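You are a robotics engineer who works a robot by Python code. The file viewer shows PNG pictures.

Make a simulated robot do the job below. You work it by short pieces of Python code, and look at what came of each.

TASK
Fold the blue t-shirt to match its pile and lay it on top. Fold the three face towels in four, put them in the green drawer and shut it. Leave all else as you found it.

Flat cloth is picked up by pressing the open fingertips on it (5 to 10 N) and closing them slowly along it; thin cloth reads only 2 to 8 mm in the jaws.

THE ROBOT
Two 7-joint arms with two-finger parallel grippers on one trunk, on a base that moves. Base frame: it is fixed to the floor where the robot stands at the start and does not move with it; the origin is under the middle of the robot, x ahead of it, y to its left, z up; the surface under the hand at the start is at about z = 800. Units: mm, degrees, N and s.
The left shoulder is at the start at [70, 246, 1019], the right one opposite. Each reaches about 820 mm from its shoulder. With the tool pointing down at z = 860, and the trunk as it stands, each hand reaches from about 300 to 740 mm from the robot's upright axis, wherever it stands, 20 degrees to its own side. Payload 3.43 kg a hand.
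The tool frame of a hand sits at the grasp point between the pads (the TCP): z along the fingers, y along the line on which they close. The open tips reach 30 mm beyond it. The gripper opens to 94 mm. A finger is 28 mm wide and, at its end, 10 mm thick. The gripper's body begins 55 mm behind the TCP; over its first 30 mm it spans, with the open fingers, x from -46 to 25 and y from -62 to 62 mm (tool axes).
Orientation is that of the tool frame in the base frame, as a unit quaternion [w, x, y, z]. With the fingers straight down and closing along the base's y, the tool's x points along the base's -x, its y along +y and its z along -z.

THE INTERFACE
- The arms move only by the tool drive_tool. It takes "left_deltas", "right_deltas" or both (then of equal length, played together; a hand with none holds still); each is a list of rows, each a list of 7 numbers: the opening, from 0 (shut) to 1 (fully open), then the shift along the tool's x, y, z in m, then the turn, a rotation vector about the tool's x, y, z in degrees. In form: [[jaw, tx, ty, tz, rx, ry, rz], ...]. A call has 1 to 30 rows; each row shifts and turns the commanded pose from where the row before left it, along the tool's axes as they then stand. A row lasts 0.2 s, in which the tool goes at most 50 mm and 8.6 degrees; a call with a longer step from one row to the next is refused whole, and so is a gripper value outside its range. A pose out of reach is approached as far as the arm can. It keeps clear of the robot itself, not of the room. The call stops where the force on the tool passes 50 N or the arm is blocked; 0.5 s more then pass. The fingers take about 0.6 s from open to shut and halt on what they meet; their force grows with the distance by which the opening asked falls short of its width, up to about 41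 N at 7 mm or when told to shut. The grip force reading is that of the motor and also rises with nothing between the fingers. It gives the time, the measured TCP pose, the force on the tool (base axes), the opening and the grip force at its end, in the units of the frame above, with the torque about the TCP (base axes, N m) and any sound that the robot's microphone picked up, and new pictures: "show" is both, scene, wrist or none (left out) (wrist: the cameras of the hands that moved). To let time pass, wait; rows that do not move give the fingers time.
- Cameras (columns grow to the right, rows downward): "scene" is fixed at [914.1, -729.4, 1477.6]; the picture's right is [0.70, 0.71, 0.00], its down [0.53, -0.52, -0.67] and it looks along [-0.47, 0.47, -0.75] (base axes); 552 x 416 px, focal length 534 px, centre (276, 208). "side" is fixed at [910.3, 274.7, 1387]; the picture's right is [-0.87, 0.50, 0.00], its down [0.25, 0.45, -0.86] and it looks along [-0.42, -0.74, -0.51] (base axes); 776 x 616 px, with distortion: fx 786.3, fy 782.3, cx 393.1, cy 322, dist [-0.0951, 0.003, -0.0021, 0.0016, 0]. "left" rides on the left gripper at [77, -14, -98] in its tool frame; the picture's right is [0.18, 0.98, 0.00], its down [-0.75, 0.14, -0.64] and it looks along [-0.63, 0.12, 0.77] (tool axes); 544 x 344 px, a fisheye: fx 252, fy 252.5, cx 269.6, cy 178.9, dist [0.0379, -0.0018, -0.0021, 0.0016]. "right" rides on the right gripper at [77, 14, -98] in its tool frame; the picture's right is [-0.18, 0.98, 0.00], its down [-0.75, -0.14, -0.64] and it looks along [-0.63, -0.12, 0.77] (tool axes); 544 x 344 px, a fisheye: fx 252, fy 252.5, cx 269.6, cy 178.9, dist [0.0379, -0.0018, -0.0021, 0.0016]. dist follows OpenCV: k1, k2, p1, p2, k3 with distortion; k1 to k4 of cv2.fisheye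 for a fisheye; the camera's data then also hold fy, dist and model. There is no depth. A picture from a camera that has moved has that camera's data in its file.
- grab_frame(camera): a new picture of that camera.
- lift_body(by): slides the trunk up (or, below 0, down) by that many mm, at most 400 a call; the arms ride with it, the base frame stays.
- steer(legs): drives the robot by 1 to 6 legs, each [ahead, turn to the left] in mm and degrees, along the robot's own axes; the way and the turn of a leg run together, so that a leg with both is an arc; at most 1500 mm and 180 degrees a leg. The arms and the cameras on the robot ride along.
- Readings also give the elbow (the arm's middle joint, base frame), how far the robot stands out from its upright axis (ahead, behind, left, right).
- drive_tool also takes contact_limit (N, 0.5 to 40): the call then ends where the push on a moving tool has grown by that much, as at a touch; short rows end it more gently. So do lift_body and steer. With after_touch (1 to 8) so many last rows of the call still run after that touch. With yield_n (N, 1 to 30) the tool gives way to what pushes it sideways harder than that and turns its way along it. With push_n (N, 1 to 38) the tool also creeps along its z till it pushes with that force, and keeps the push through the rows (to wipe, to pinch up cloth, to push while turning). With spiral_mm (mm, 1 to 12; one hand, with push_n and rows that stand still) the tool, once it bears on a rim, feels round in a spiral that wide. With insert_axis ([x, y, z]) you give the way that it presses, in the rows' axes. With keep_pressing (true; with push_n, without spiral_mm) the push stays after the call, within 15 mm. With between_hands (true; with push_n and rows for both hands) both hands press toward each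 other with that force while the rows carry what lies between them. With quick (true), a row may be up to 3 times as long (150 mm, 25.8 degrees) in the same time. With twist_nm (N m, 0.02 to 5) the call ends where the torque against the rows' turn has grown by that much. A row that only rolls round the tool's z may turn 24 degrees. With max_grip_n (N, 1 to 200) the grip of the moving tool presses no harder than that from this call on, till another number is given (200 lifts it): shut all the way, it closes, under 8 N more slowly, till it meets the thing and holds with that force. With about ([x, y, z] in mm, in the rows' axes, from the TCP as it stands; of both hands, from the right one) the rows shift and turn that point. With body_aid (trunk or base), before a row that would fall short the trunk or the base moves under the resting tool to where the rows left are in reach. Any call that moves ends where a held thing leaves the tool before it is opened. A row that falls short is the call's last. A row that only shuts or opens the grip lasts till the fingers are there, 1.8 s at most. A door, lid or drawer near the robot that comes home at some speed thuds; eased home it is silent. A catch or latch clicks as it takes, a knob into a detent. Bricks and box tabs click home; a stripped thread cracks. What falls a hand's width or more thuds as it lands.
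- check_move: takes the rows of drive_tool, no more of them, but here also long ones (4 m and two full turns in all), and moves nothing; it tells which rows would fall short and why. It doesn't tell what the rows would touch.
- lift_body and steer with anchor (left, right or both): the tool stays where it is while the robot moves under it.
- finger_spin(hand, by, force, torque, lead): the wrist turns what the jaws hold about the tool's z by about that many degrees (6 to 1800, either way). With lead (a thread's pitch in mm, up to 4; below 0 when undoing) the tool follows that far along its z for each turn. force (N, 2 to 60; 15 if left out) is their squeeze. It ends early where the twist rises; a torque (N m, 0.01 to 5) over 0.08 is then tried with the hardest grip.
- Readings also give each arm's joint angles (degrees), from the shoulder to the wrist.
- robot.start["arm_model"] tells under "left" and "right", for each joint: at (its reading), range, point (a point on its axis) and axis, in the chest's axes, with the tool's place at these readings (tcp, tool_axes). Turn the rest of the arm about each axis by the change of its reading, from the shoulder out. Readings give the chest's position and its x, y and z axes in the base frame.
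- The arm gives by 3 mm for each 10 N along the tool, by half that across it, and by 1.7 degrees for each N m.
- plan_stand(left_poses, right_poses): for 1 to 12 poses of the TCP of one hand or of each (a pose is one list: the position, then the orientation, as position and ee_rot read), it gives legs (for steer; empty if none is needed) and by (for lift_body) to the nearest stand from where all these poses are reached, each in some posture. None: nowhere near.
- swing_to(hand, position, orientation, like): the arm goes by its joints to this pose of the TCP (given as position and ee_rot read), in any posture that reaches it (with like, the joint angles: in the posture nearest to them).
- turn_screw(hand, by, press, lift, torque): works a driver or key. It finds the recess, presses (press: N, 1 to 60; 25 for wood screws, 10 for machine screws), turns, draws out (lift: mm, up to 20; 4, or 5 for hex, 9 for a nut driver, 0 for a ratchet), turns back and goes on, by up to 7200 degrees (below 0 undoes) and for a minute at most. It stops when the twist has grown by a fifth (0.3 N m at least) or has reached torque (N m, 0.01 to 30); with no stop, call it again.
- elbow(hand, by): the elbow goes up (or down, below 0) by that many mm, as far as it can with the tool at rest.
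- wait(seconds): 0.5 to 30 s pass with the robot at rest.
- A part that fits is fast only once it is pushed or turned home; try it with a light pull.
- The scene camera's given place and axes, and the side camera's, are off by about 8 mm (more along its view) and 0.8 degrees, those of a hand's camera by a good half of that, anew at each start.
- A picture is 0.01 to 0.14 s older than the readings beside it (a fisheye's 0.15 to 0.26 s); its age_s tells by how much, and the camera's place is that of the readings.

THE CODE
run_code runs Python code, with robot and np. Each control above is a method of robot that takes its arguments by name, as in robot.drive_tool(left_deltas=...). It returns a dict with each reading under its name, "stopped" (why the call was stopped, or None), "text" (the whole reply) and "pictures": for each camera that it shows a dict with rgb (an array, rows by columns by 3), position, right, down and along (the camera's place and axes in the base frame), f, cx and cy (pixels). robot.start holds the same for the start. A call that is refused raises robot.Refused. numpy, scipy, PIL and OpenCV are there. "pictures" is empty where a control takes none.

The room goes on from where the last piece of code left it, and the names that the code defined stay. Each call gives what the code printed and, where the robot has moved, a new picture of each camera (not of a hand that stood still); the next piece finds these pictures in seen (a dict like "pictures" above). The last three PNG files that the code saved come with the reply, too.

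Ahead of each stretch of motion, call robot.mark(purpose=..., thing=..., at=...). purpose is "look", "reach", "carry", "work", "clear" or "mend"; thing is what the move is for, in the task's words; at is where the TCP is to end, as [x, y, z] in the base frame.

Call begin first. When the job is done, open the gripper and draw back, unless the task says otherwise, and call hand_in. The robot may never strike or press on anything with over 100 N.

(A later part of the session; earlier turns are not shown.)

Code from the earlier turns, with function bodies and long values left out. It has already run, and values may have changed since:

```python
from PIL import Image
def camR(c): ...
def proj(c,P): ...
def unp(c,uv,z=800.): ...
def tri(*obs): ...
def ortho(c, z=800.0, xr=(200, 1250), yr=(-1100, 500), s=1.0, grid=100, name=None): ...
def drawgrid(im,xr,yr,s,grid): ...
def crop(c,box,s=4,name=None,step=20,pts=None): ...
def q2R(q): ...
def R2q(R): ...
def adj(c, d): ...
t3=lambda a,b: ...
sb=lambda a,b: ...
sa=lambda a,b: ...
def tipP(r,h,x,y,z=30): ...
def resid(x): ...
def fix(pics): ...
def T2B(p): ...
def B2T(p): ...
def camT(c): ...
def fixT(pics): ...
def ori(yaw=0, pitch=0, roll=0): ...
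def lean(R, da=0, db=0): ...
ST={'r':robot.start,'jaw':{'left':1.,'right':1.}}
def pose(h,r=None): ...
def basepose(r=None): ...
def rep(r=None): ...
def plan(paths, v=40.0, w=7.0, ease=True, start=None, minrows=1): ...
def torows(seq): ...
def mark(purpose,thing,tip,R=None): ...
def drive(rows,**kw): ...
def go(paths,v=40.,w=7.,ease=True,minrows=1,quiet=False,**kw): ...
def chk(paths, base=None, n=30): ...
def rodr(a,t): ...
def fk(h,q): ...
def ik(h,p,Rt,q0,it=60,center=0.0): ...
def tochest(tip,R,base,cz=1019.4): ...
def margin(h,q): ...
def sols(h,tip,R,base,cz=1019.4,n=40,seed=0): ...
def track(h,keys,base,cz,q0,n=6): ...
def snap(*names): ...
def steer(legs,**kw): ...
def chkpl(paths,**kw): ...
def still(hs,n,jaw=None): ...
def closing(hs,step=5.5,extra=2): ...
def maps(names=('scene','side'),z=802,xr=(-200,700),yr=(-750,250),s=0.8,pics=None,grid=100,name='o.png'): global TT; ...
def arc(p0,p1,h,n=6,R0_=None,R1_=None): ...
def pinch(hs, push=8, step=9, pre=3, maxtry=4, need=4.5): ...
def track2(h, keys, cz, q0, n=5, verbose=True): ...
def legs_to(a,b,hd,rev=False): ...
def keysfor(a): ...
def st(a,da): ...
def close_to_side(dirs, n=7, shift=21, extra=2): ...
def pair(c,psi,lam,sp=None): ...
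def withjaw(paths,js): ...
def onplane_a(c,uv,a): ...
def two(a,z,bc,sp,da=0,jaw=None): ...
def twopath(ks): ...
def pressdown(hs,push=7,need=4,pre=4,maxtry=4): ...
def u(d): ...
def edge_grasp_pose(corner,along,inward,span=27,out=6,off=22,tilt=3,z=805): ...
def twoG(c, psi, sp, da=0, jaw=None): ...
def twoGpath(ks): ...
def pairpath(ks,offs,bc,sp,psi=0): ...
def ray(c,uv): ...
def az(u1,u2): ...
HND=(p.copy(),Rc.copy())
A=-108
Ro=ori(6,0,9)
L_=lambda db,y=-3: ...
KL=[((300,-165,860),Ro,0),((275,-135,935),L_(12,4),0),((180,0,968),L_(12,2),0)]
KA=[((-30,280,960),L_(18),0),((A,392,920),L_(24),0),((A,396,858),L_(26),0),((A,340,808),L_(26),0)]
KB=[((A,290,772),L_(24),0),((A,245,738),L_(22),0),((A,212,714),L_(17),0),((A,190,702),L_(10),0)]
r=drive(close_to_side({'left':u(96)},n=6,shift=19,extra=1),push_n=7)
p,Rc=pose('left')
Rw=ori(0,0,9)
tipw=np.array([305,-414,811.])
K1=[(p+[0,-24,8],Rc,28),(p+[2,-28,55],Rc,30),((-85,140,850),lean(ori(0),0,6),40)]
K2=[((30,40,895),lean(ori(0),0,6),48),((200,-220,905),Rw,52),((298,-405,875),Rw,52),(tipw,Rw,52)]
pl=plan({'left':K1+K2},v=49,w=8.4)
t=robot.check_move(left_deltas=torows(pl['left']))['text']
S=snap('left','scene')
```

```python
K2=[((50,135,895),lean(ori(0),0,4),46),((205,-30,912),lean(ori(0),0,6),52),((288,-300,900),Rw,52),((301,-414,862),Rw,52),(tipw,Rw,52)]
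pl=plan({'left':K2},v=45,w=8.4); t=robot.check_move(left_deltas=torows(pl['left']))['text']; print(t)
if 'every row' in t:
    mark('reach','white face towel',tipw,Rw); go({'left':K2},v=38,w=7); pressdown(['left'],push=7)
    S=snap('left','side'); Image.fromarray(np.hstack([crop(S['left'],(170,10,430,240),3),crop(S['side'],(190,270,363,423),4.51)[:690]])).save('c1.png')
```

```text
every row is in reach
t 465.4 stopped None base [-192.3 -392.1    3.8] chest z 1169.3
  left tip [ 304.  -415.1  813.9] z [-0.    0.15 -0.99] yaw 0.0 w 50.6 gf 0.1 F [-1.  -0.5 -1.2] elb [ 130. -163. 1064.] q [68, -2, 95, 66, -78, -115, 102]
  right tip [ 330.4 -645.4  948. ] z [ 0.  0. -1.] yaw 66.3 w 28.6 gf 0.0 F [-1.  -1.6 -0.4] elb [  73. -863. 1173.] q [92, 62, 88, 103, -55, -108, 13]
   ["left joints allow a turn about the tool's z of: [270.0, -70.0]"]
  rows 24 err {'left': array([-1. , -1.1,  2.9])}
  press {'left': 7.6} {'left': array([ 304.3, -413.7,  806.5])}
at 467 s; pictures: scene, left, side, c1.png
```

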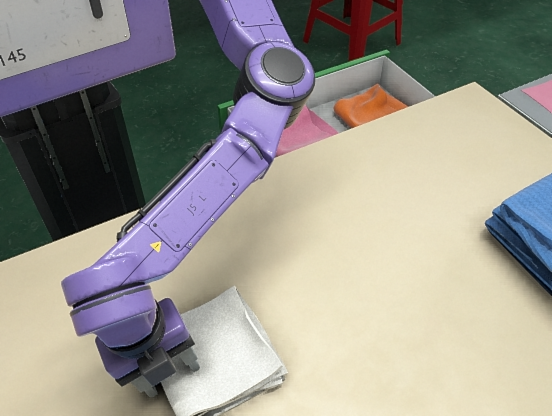

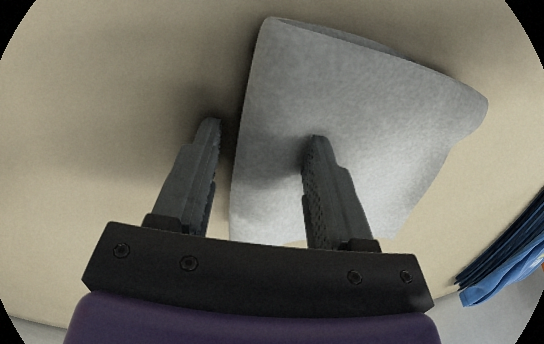

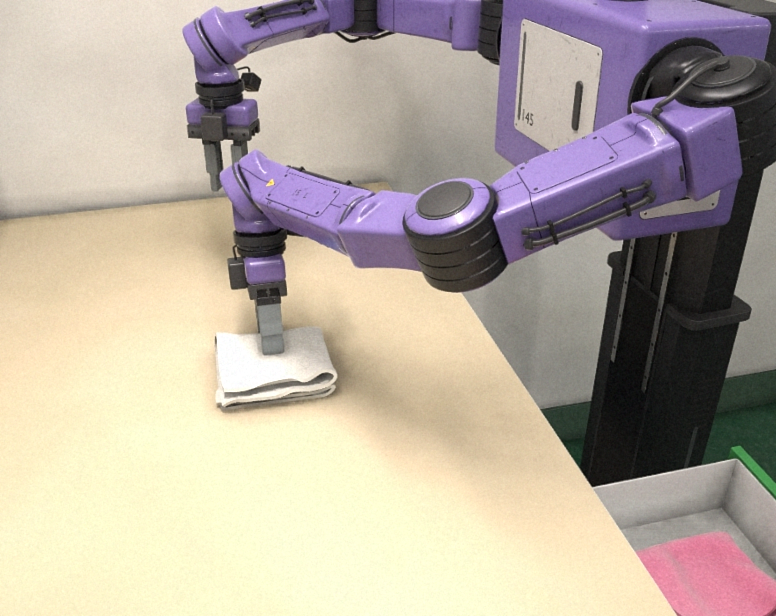

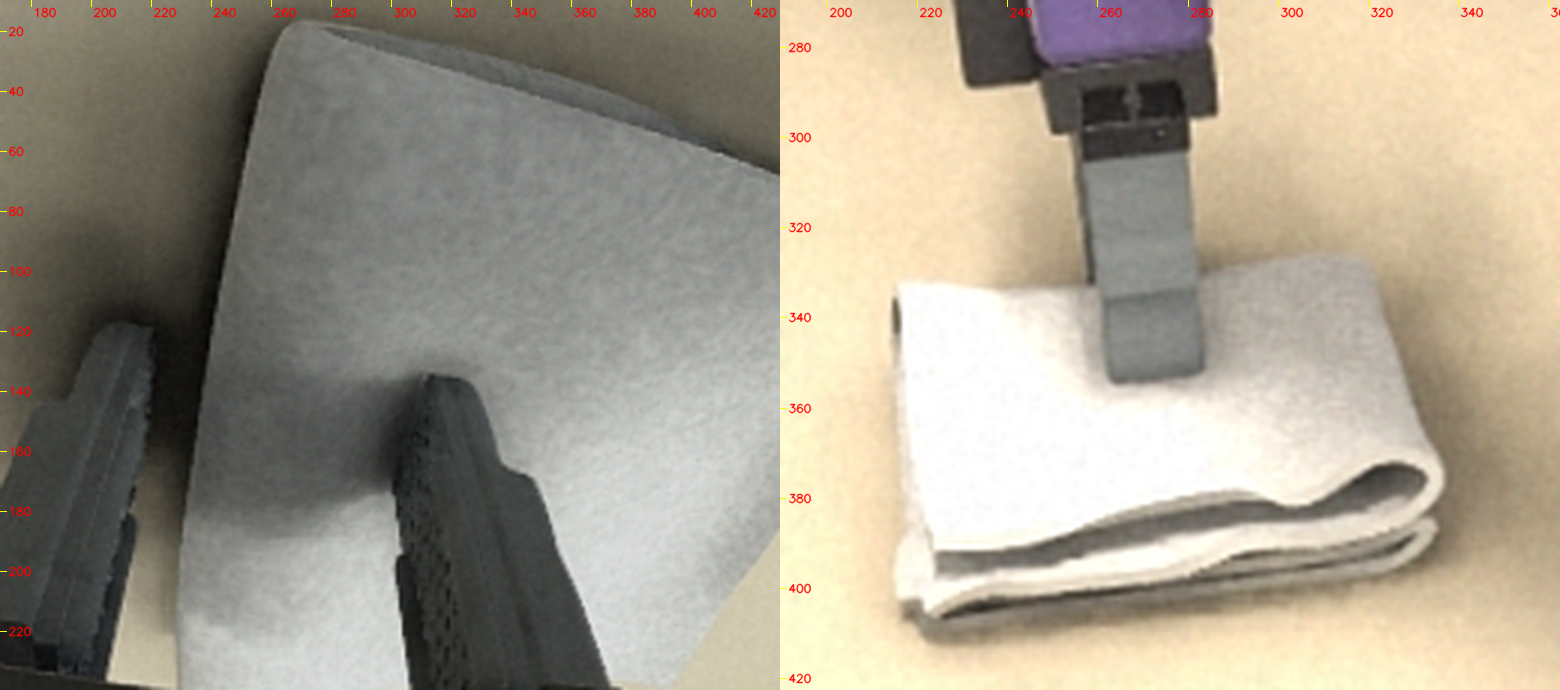

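```python
L_=lambda db,y=0:lean(ori(y),0,db)
KL=[((302,-385,860),Rw,0),((292,-350,935),L_(12),0),((250,-170,968),L_(12),0),((175,10,968),L_(12),0)]
KA=[((-30,280,960),L_(18),0),((A,392,920),L_(24),0),((A,396,858),L_(26),0),((A,340,808),L_(26),0)]
KB=[((A,290,776),L_(24),0),((A,245,754),L_(22),0),((A,214,741),L_(17),0),((A,196,730),L_(12),0)]
mark('work','white face towel',pose('left')[0]+u(90)*19,Rw)
r=drive(close_to_side({'left':u(90)},n=6,shift=19,extra=1),push_n=7); rep()
if r['left_grip_width']>7.5:
    mark('carry','white face towel',KB[-1][0],KB[-1][1]); go({'left':KL},v=32,w=6)
S=snap('left','scene'); Image.fromarray(np.hstack([crop(S['left'],(150,0,410,230),3),crop(S['scene'],(300,70,473,223),4.51)[:690]])).save('c1.png')
```

```text
t 468.7 stopped None base [-192.3 -392.1    3.8] chest z 1169.3
  left tip [ 304.  -396.4  812.7] z [ 0.01  0.15 -0.99] yaw -0.2 w 11.8 gf 38.5 F [-1.1 -3.   8.4] elb [ 131. -143. 1066.] q [69, 2, 94, 70, -78, -114, 101]
  right tip [ 329.4 -645.6  948.6] z [ 0.  0. -1.] yaw 66.3 w 28.6 gf 0.0 F [-1.4 -1.7 -0.4] elb [  73. -863. 1173.] q [92, 62, 88, 103, -55, -108, 13]
   ['left_mean force: [-2.24, -2.64, 8.83]', 'right_mean force: [-1.69, -1.46, -0.37]', "left joints allow a turn about the tool's z of: [270.0, -70.0]"]
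t 472.8 stopped None base [-192.3 -392.1    3.8] chest z 1170.4
  left tip [175.3  11.4 964. ] z [-0.01  0.21 -0.98] yaw -0.2 w 11.3 gf 36.4 F [-0.6 -0.5 -3.3] elb [-106.  147. 1166.] q [78, 85, 104, 127, -56, -124, 80]
  right tip [ 330.5 -645.1  948.1] z [ 0.  0. -1.] yaw 66.3 w 28.6 gf 0.0 F [-1.  -1.8 -0.1] elb [  73. -863. 1173.] q [91, 62, 88, 103, -55, -108, 13]
   ["left joints allow a turn about the tool's z of: [250.0, -90.0]"]
  rows 18 err {'left': array([ 0.3,  1.4, -4. ])}
at 473 s; pictures: scene, left, side, c1.png
```

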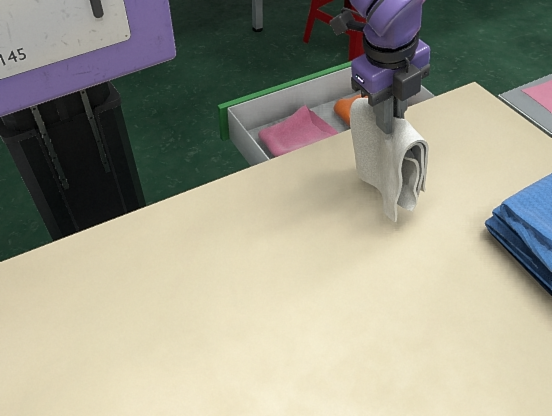

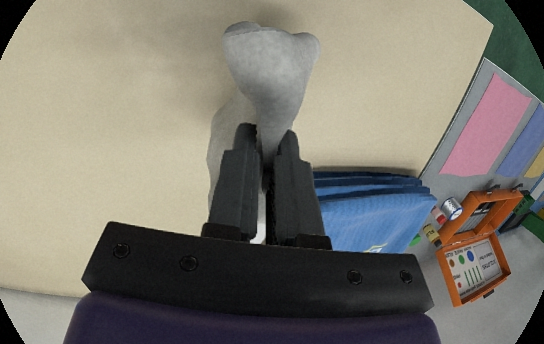

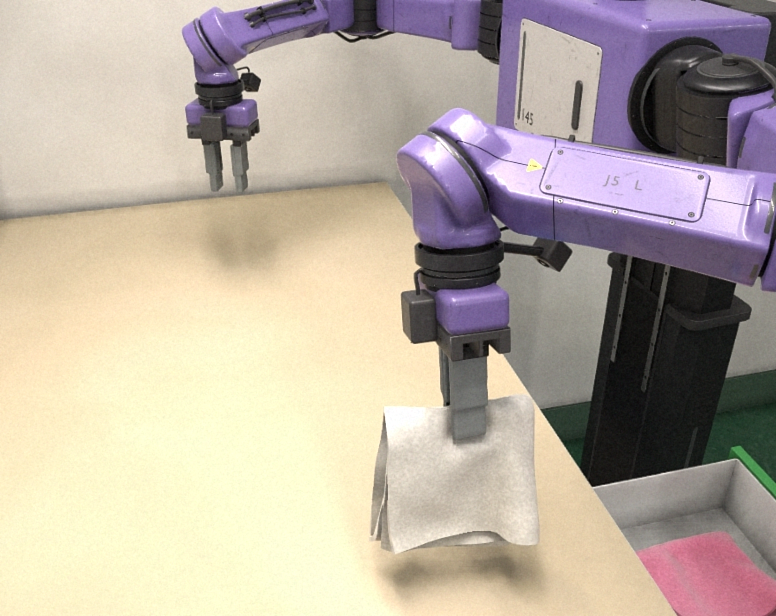

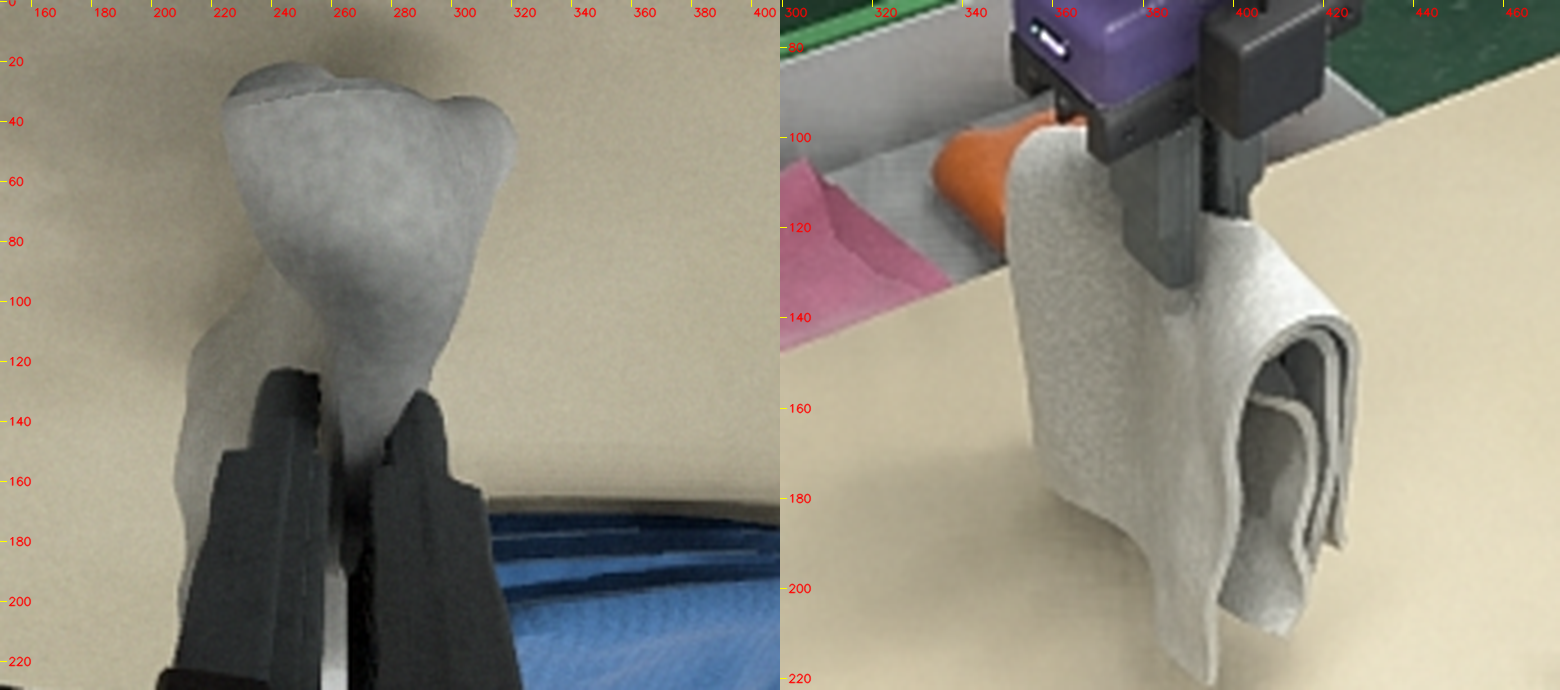

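```python
go({'left':KA+KB[:1]},v=34,w=6,quiet=True); go({'left':KB[1:]},v=20,w=5)
S=snap('left','scene'); Image.fromarray(np.hstack([crop(S['left'],(120,0,480,240),3),crop(S['scene'],(250,20,430,180),4.5)])).save('c1.png')
```

```text
t 481.7 stopped None base [-192.3 -392.1    3.8] chest z 1168.7
  left tip [-108.4  196.1  729.4] z [-0.    0.21 -0.98] yaw -0.0 w 10.3 gf 32.8 F [-1.   0.3 -2.5] elb [-335.   74. 1181.] q [80, 132, 51, 119, -112, -53, 14]
  right tip [ 330.5 -645.1  948.1] z [ 0.  0. -1.] yaw 66.3 w 28.6 gf 0.1 F [-1.4 -2.  -0.1] elb [  73. -863. 1172.] q [91, 62, 88, 103, -55, -108, 14]
   ["left joints allow a turn about the tool's z of: [250.0, -160.0]"]
  rows 7 err {'left': array([-0.4,  0.1, -0.6])}
at 482 s; pictures: scene, left, side, c1.png
```

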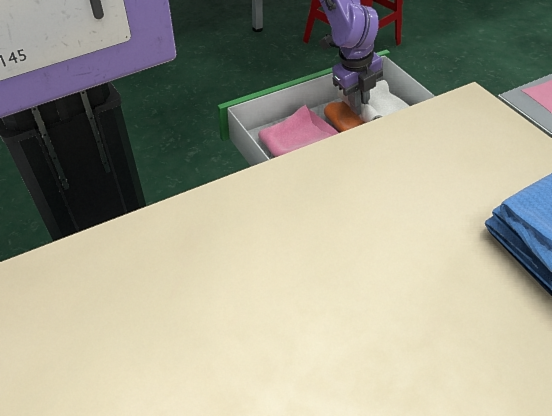

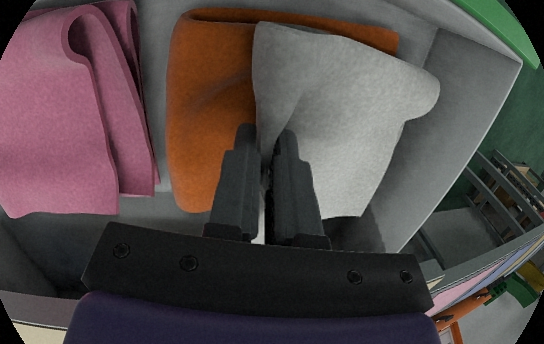

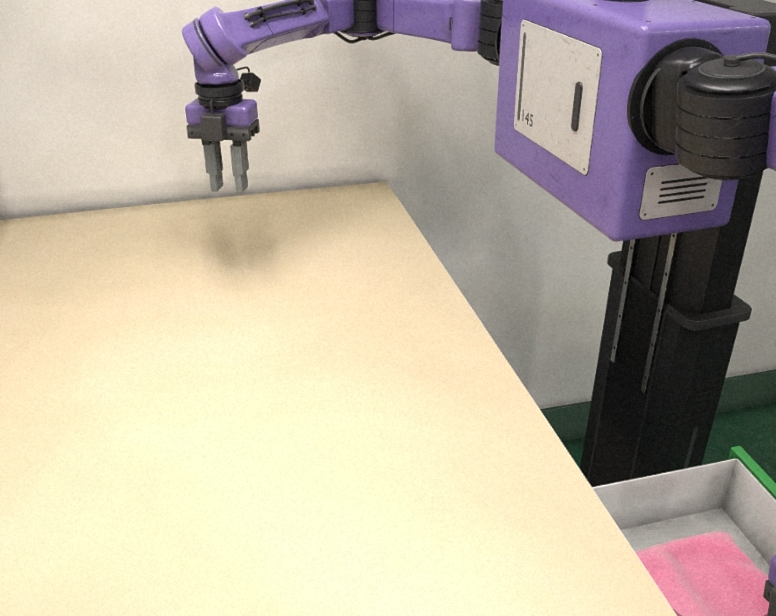

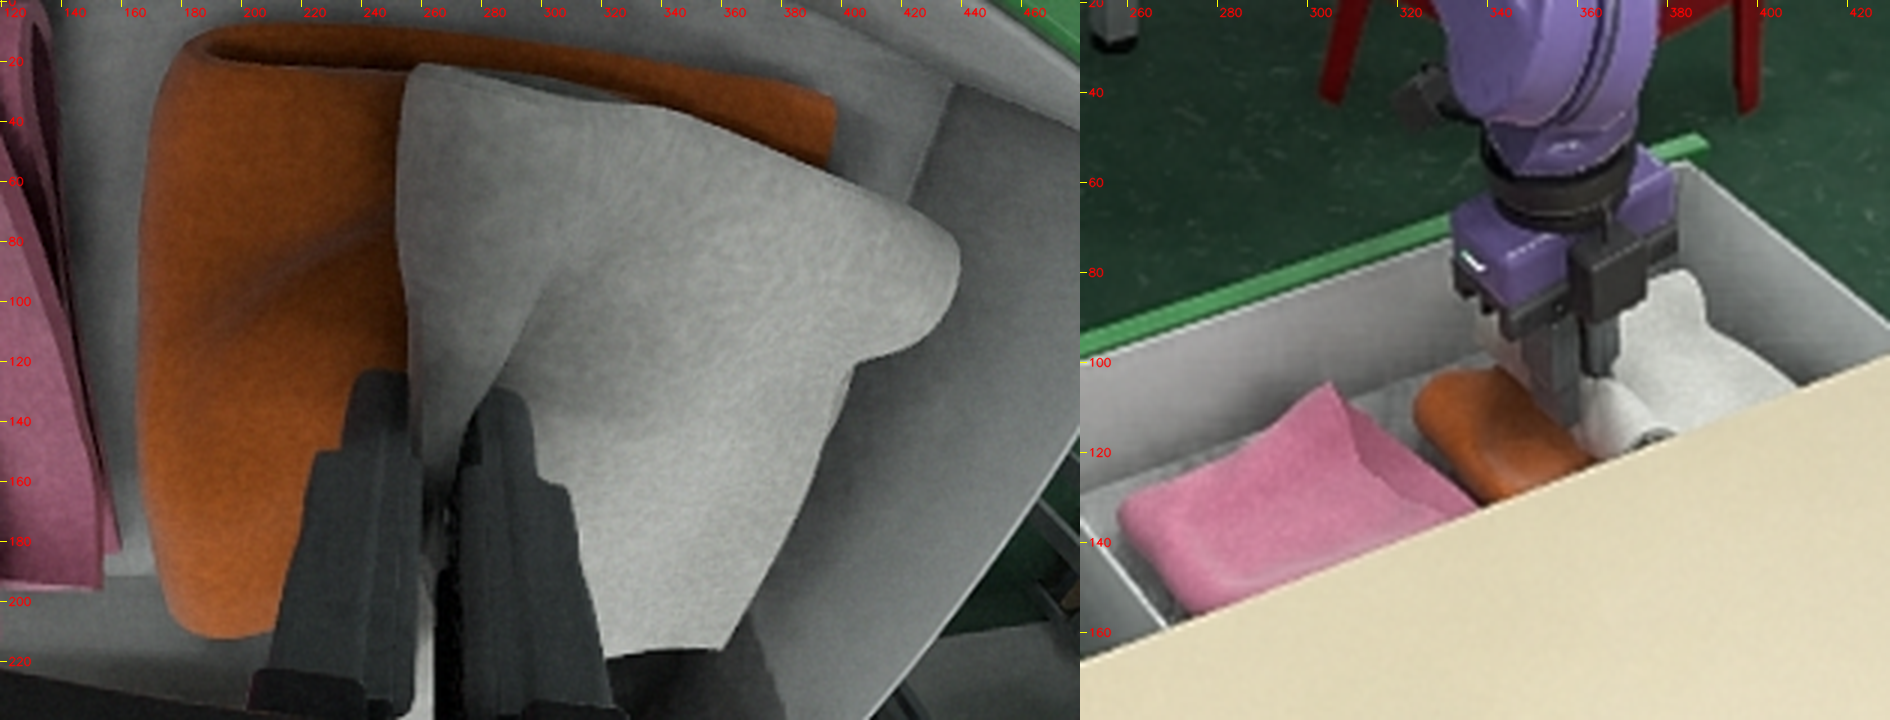

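```python
p,Rc=pose('left')
K1=[(p+[0,-26,6],Rc,28),(p+[0,-32,50],Rc,30),((-150,160,850),lean(ori(15),8,6),34)]
mark('clear','white face towel',K1[-1][0],K1[-1][1])
pl=plan({'left':K1},v=45,w=8.4); t=robot.check_move(left_deltas=torows(pl['left']))['text']; print(t)
go({'left':[(p+[0,-8,0],Rc,28)]},minrows=3,quiet=True)
go({'left':K1},v=28,w=6)
S=snap('left','scene'); Image.fromarray(np.hstack([crop(S['left'],(120,0,480,240),3),crop(S['scene'],(250,20,430,180),4.5)])).save('c1.png')
maps(('scene','left'),z=730,xr=(-250,50),yr=(-100,350),s=1.5,pics=S,grid=50)
```

```text
every row is in reach
t 485.6 stopped None base [-192.3 -392.1    3.8] chest z 1169.5
  left tip [-150.1  160.3  849.8] z [ 0.14  0.11 -0.98] yaw 15.1 w 34.3 gf 0.1 F [-0.6 -0.3 -2.4] elb [-224.   36. 1384.] q [17, 147, 80, 134, -15, -8, -69]
  right tip [ 330.6 -645.2  948. ] z [ 0.  0. -1.] yaw 66.3 w 28.6 gf 0.1 F [-1.2 -2.1 -0.1] elb [  73. -863. 1172.] q [91, 62, 88, 103, -55, -108, 14]
   ["left joints allow a turn about the tool's z of: [110.0, -320.0]"]
  rows 7 err {'left': array([-0.1,  0.3, -0.2])}
at 486 s; pictures: scene, left, side, c1.png, o.png
```

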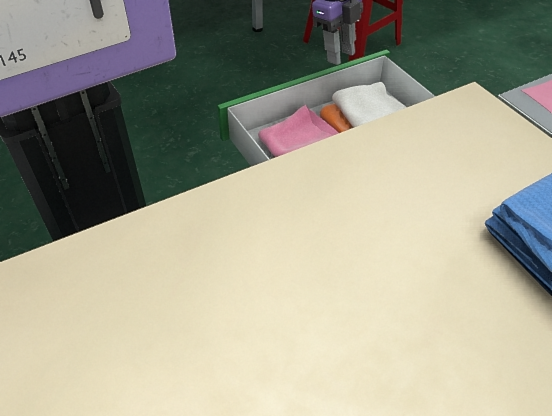

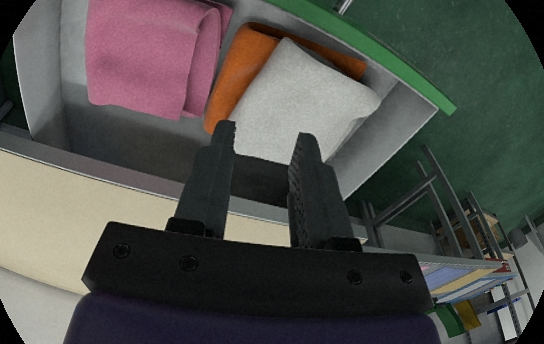

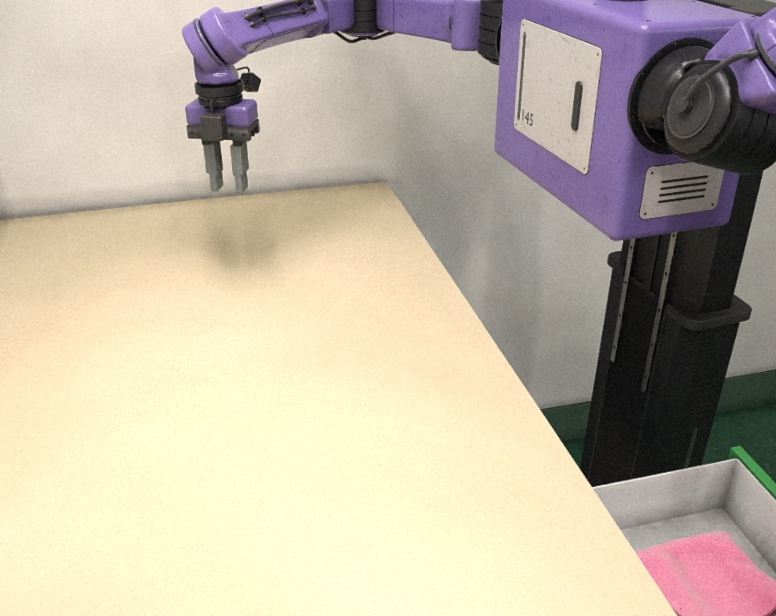

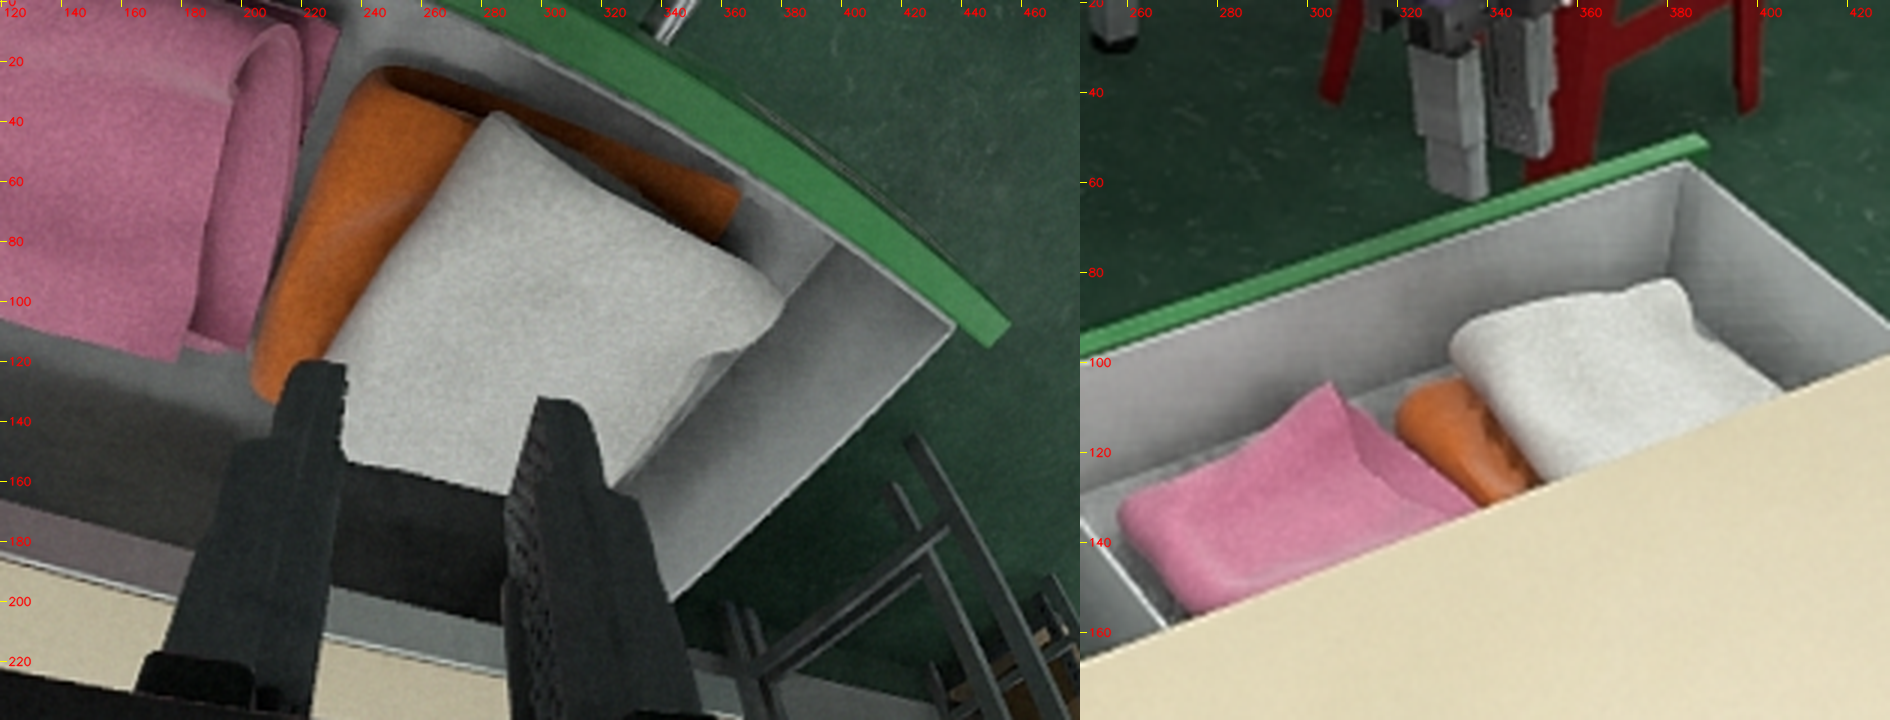

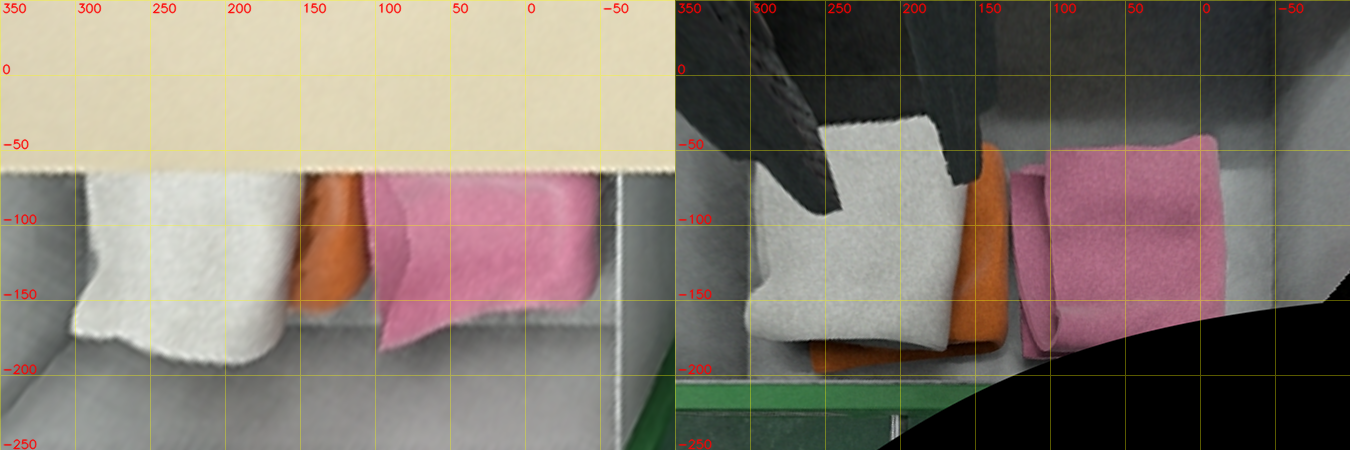

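```python
print('white top',tri((S['left'],(285,38)),(S['scene'],(336,91))),tri((S['left'],(378,98)),(S['scene'],(381,82))),'pink',tri((S['left'],(213,9)),(S['scene'],(305,104))))
hp,hR=HND
K=[((-255,140,835),lean(ori(55),30),34),(hp-hR[:,2]*52,hR,34),(hp,hR,34)]
chkpl({'left':K+[(hp+[235,0,0],hR,0)]},v=45,w=8.4)
print(robot.start['arm_model']['left']['joints'] if 'joints' in robot.start['arm_model']['left'] else robot.start['arm_model']['left'])
```

```text
white top (array([-182.2,  173.5,  738.9]), array([4.9, 4.9])) (array([-171. ,  299.8,  728. ]), array([2.2, 2.2])) pink (array([-183.5,   99.6,  730.2]), array([2.4, 2.4]))
19 every row is in reach
{'at': [130.34, -13.13, 33.98, 40.05, 18.65, -111.36, 67.85], 'range': [[-66.0, 170.0], [-23.0, 147.0], [-147.0, 147.0], [2.0, 144.0], [-164.0, 164.0], [-164.0, 164.0], [-172.0, 172.0]], 'point': [[69.9, 177.3, 0.0], [69.9, 246.5, 0.0], [134.4, 226.8, 54.8], [297.8, 164.7, 161.4], [393.1, 116.6, 192.1], [586.8, -2.6, 197.4], [586.7, -2.7, 142.4]], 'axis': [[0.0, -1.0, 0.0002], [-0.6474, 0.0002, 0.7622], [-0.7423, 0.2269, -0.6305], [0.5054, 0.8075, -0.3043], [-0.8513, 0.5241, -0.0232], [-0.8015, -0.3254, 0.5017], [0.001, 0.0022, 1.0]], 'slides': [False, False, False, False, False, False, False], 'tcp': [586.6, -3.0, 7.4], 'tool_axes': [[-1.0, 0.0, 0.001], [0.0, 1.0, -0.0022], [-0.001, -0.0022, -1.0]], 'A': array([[ 0.        , -0.99999998,  0.0002    ],
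       [-0.64737552,  0.00019999,  0.76217118],
       [-0.74229141,  0.22689737, -0.6304927 ],
       [ 0.5053788 ,  0.80746613, -0.30428724],
       [-0.85132948,  0.52411815, -0.0232008 ],
       [-0.80150389, -0.32540158,  0.50170243],
       [ 0.001     ,  0.00219999,  0.99999708]]), 'P': array([[ 69.9, 177.3,   0. ],
       [ 69.9, 246.5,   0. ],
       [134.4, 226.8,  54.8],
       [297.8, 164.7, 161.4],
       [393.1, 116.6, 192.1],
       [586.8,  -2.6, 197.4],
       [586.7,  -2.7, 142.4]]), 'lo': array([ -66.,  -23., -147.,    2., -164., -164., -172.]), 'hi': array([170., 147., 147., 144., 164., 164., 172.])}
at 486 s; pictures: scene, side
```

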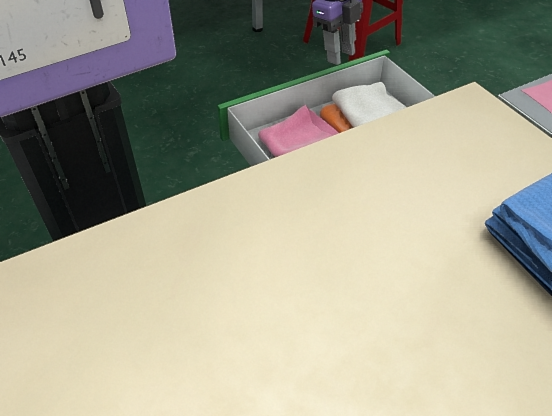

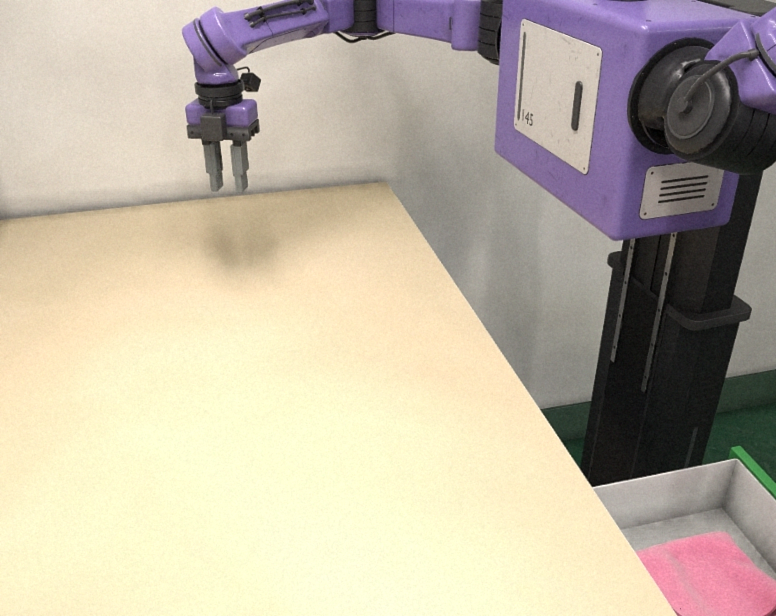

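```python
mark('reach','green drawer',hp,hR)
go({'left':K[:2]},v=34,w=7.5)
S=snap('left'); c=S['left']; b0=hp-hR[:,2]*20
crop(c,(150,0,390,240),3.5,'c1.png',pts=[proj(c,b0+[0,y,0]) for y in (-60,-30,0,30,60)])
```

```text
t 489.2 stopped None base [-192.3 -392.1    3.8] chest z 1168.7
  left tip [-291.   129.   740.9] z [ 0.77  0.   -0.64] yaw 90.9 w 34.3 gf 0.0 F [ 0.  -0.8  0.1] elb [-349.   61. 1191.] q [75, 132, 6, 83, 62, -79, -58]
  right tip [ 330.4 -645.2  948.1] z [ 0.  0. -1.] yaw 66.3 w 28.6 gf 0.2 F [-1.4 -1.8 -0.3] elb [  73. -863. 1172.] q [92, 62, 88, 103, -55, -108, 14]
   ["left joints allow a turn about the tool's z of: [120.0, -230.0]"]
  rows 14 err {'left': array([ 0.2, -1.2,  0.9])}
at 489 s; pictures: scene, left, side, c1.png
```

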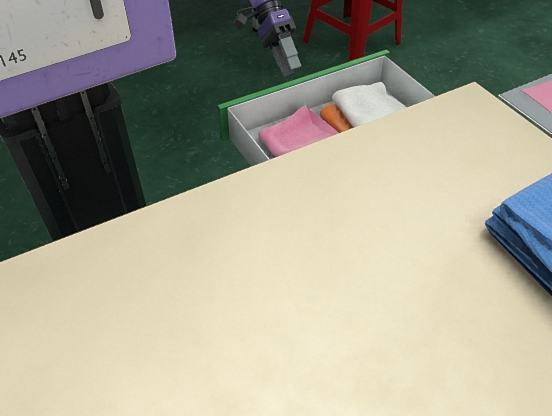

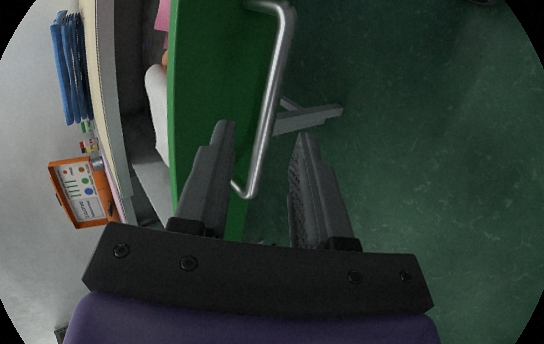

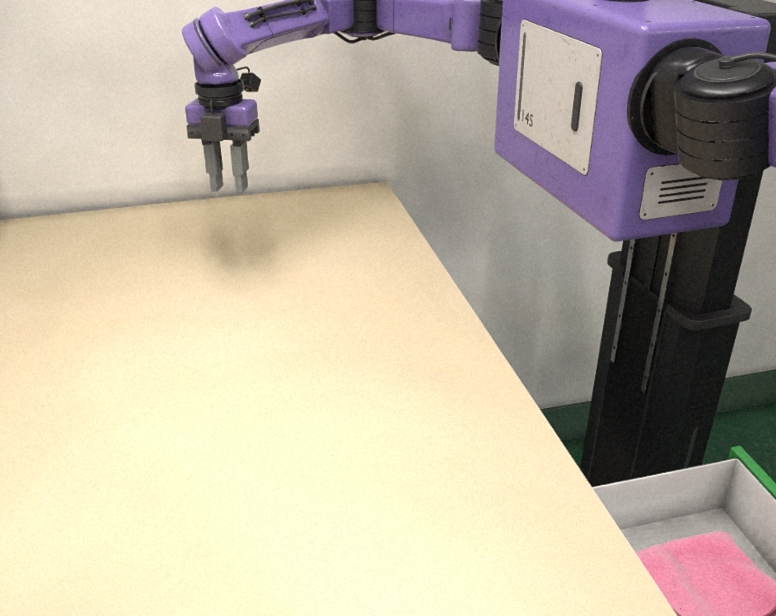

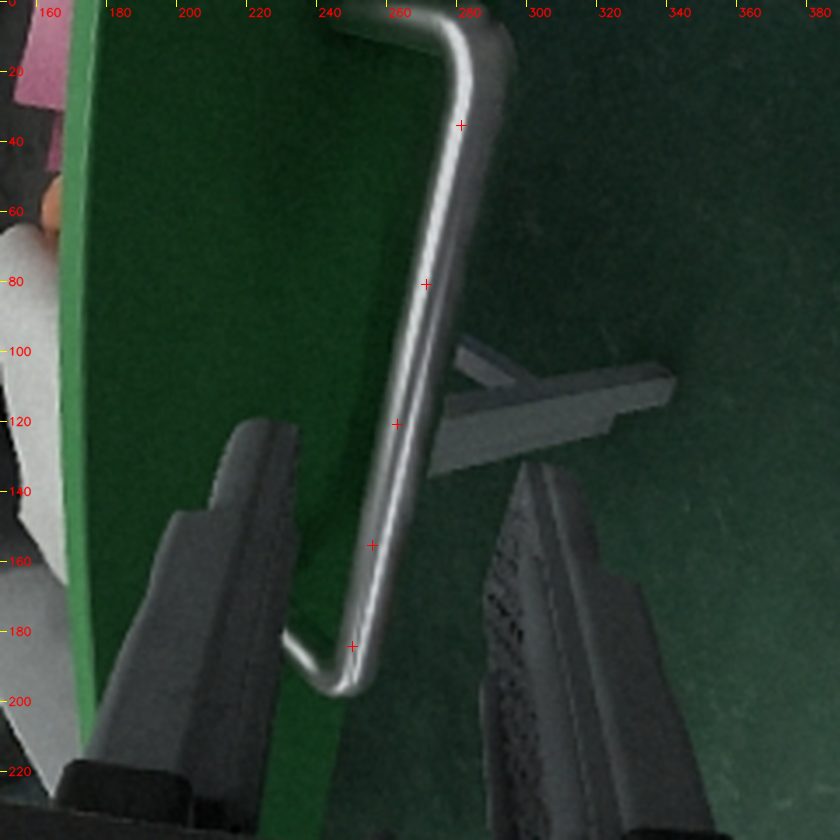

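```python
go({'left':[(hp,hR,34)]},v=25,quiet=True)
drive({'left':[[0,0,0,0,0,0,0]]})
mark('work','green drawer',(-16,130,707),hR)
p,Rc=pose('left'); print(p,ST['r']['left_grip_width'])
r=go({'left':[((-36,129.7,p[2]),Rc,0)]},v=20)
if not r['stopped']:
    r=go({'left':[((-11,129.7,p[2]),Rc,0)]},v=4,ease=False,contact_limit=10); print(r['stopped']); print([l for l in r['text'].split('\n') if 'sound' in l.lower() or 'click' in l or 'thud' in l])
```

```text
[-250.89372751  130.19501828  706.360774  ] 11.8
t 494.3 stopped None base [-192.3 -392.1    3.8] chest z 1170.6
  left tip [-36.8 129.7 706.3] z [ 0.77  0.01 -0.64] yaw 90.7 w 11.8 gf 41.2 F [-3.5 -1.6  0.3] elb [-288.  110. 1173.] q [77, 118, 25, 106, 74, -39, -82]
  right tip [ 330.1 -644.8  948.4] z [ 0.  0. -1.] yaw 66.3 w 28.6 gf 0.1 F [-1.3 -2.  -0.2] elb [  73. -863. 1173.] q [91, 62, 88, 103, -55, -108, 13]
   ["left joints allow a turn about the tool's z of: [140.0, -250.0]"]
  rows 13 err {'left': array([-0.8, -0. , -0.1])}
t 496.2 stopped None base [-192.4 -392.1    3.8] chest z 1170.7
  left tip [-16.  129.5 706.3] z [ 0.77  0.   -0.64] yaw 90.6 w 11.8 gf 40.9 F [-10.4  -0.3  -0.2] elb [-282.  112. 1167.] q [79, 117, 26, 106, 74, -36, -84]
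  right tip [ 329.2 -644.5  949. ] z [ 0.  0. -1.] yaw 66.3 w 28.6 gf 0.1 F [-1.1 -1.9 -0.4] elb [  74. -863. 1173.] q [91, 62, 88, 103, -55, -108, 13]
   ["left joints allow a turn about the tool's z of: [150.0, -250.0]", 'heard: thud']
  rows 7 err {'left': array([-5. , -0.2, -0.1])}
None
['heard: thud']
at 496 s; pictures: scene, left, side
```

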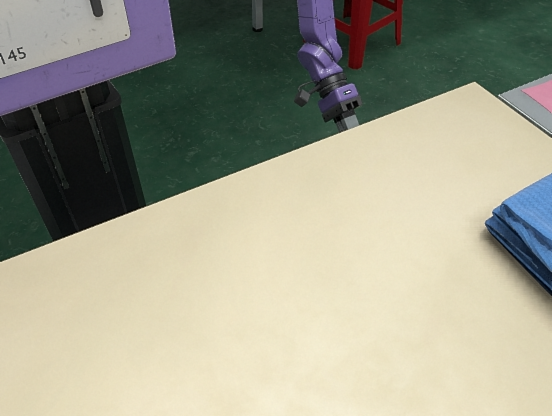

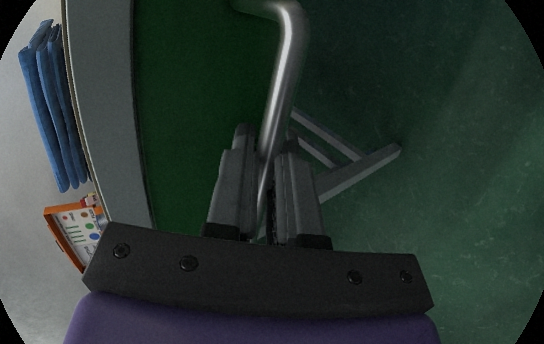

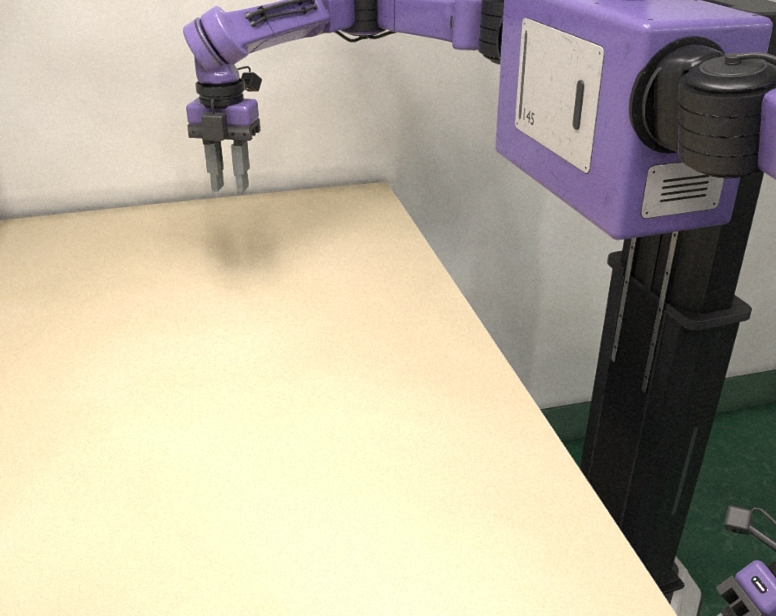

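```python
p,Rc=pose('left')
K=[(p-Rc[:,2]*50,Rc,32),((-110,150,830),lean(ori(80),35),44)]
mark('clear','green drawer',K[-1][0],K[-1][1])
pl=plan({'left':K},v=45,w=8.4); t=robot.check_move(left_deltas=torows(pl['left']))['text']; print(t)
go({'left':[(p+[-2,0,0],Rc,32)]},minrows=3,quiet=True)
go({'left':K if 'every row' in t else K[:1]},v=30,w=6)
S=snap(); Image.fromarray(S['left']['rgb']).resize((1360,860),Image.LANCZOS).save('c1.png'); crop(S['scene'],(432,130,552,330),4,'c2.png')
```

```text
every row is in reach
t 500.6 stopped None base [-192.3 -392.1    3.8] chest z 1169.7
  left tip [-109.6  151.2  830.1] z [ 0.57 -0.01 -0.82] yaw 77.8 w 42.7 gf 0.1 F [ 0.4  0.  -0.9] elb [-270.   61. 1332.] q [32, 138, 63, 124, 53, -33, -67]
  right tip [ 330.4 -644.9  948.2] z [ 0.  0. -1.] yaw 66.3 w 28.6 gf 0.0 F [-1.  -1.9 -0.4] elb [  73. -863. 1173.] q [91, 62, 88, 103, -55, -108, 14]
   ["left joints allow a turn about the tool's z of: [130.0, -250.0]"]
  rows 7 err {'left': array([0.4, 1.2, 0.1])}
at 501 s; pictures: scene, left, side, c1.png, c2.png
```

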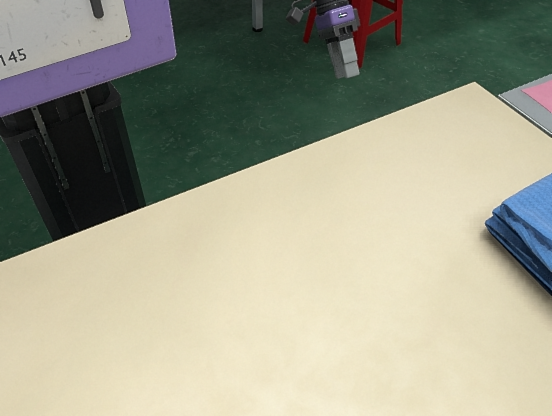

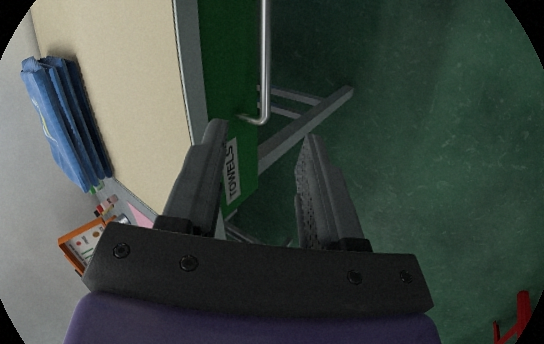

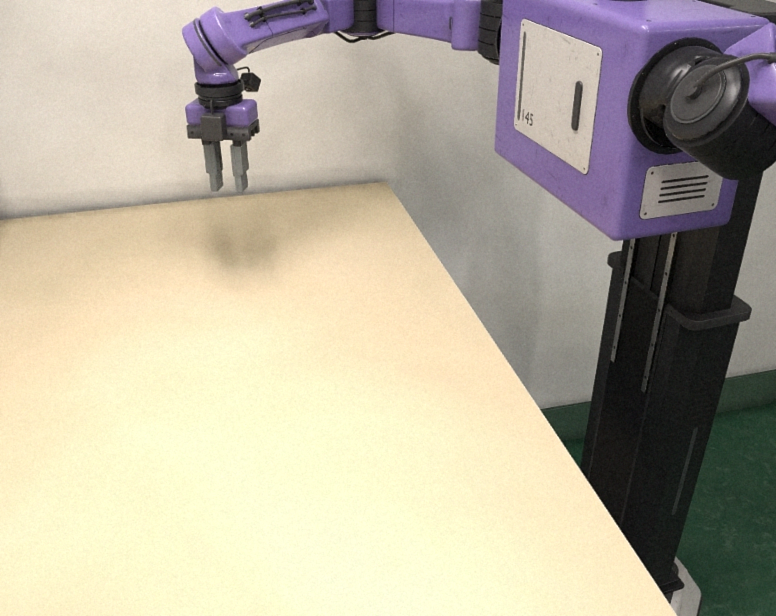

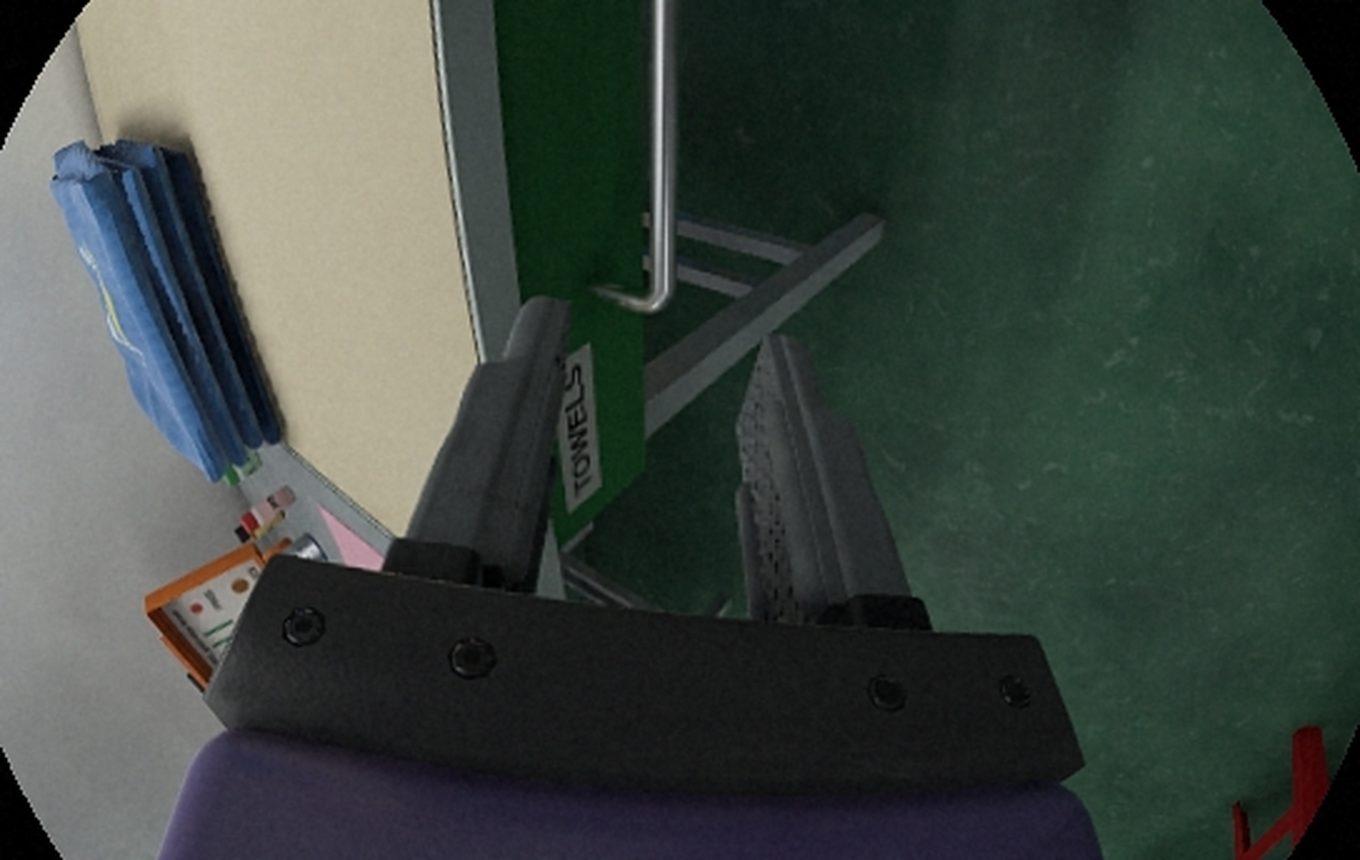

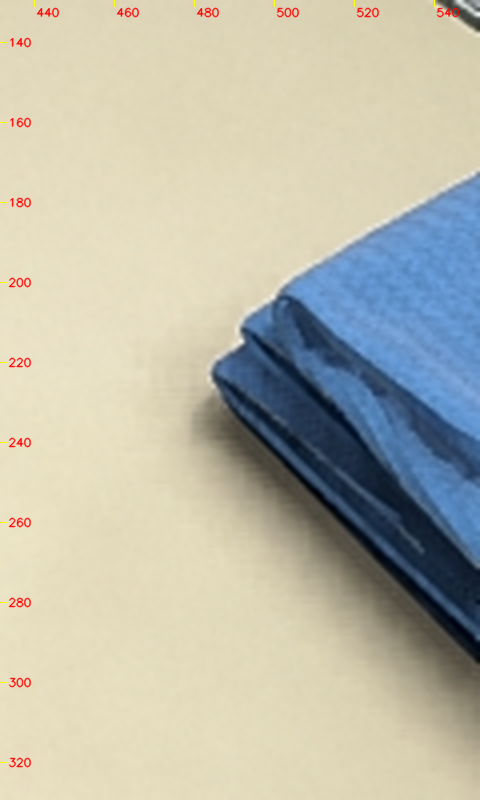

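```python
c=S['left']
print('bar now',[unp(c,p,718.5).round(1) for p in [(265,20),(265,70),(265,110)]])
mark('clear','green drawer',pose('left')[0],pose('left')[1])
drive({'left':[[1,0,0,0,0,0,0]],'right':[[1,0,0,0,0,0,0]]}); rep()
```

```text
bar now [array([-32.8,  91. , 718.5]), array([-33.1, 143. , 718.5]), array([-33.3, 189.3, 718.5])]
t 501.3 stopped None base [-192.3 -392.1    3.8] chest z 1169.7
  left tip [-109.6  151.2  830.1] z [ 0.57 -0.01 -0.82] yaw 77.8 w 93.8 gf 0.3 F [ 0.2  0.1 -1.2] elb [-271.   61. 1332.] q [32, 138, 63, 124, 53, -33, -68]
  right tip [ 330.5 -645.1  948. ] z [ 0.  0. -1.] yaw 66.3 w 94.1 gf 0.0 F [-1.1 -2.  -0.5] elb [  73. -863. 1173.] q [91, 62, 88, 103, -55, -108, 13]
   ['left_mean force: [0.25, -0.13, -1.18]', 'right_mean force: [-1.73, -1.47, -0.51]', "left joints allow a turn about the tool's z of: [130.0, -250.0]", "right joints allow a turn about the tool's z of: [250.0, -190.0]"]
at 501 s; pictures: scene, right, left, side
```

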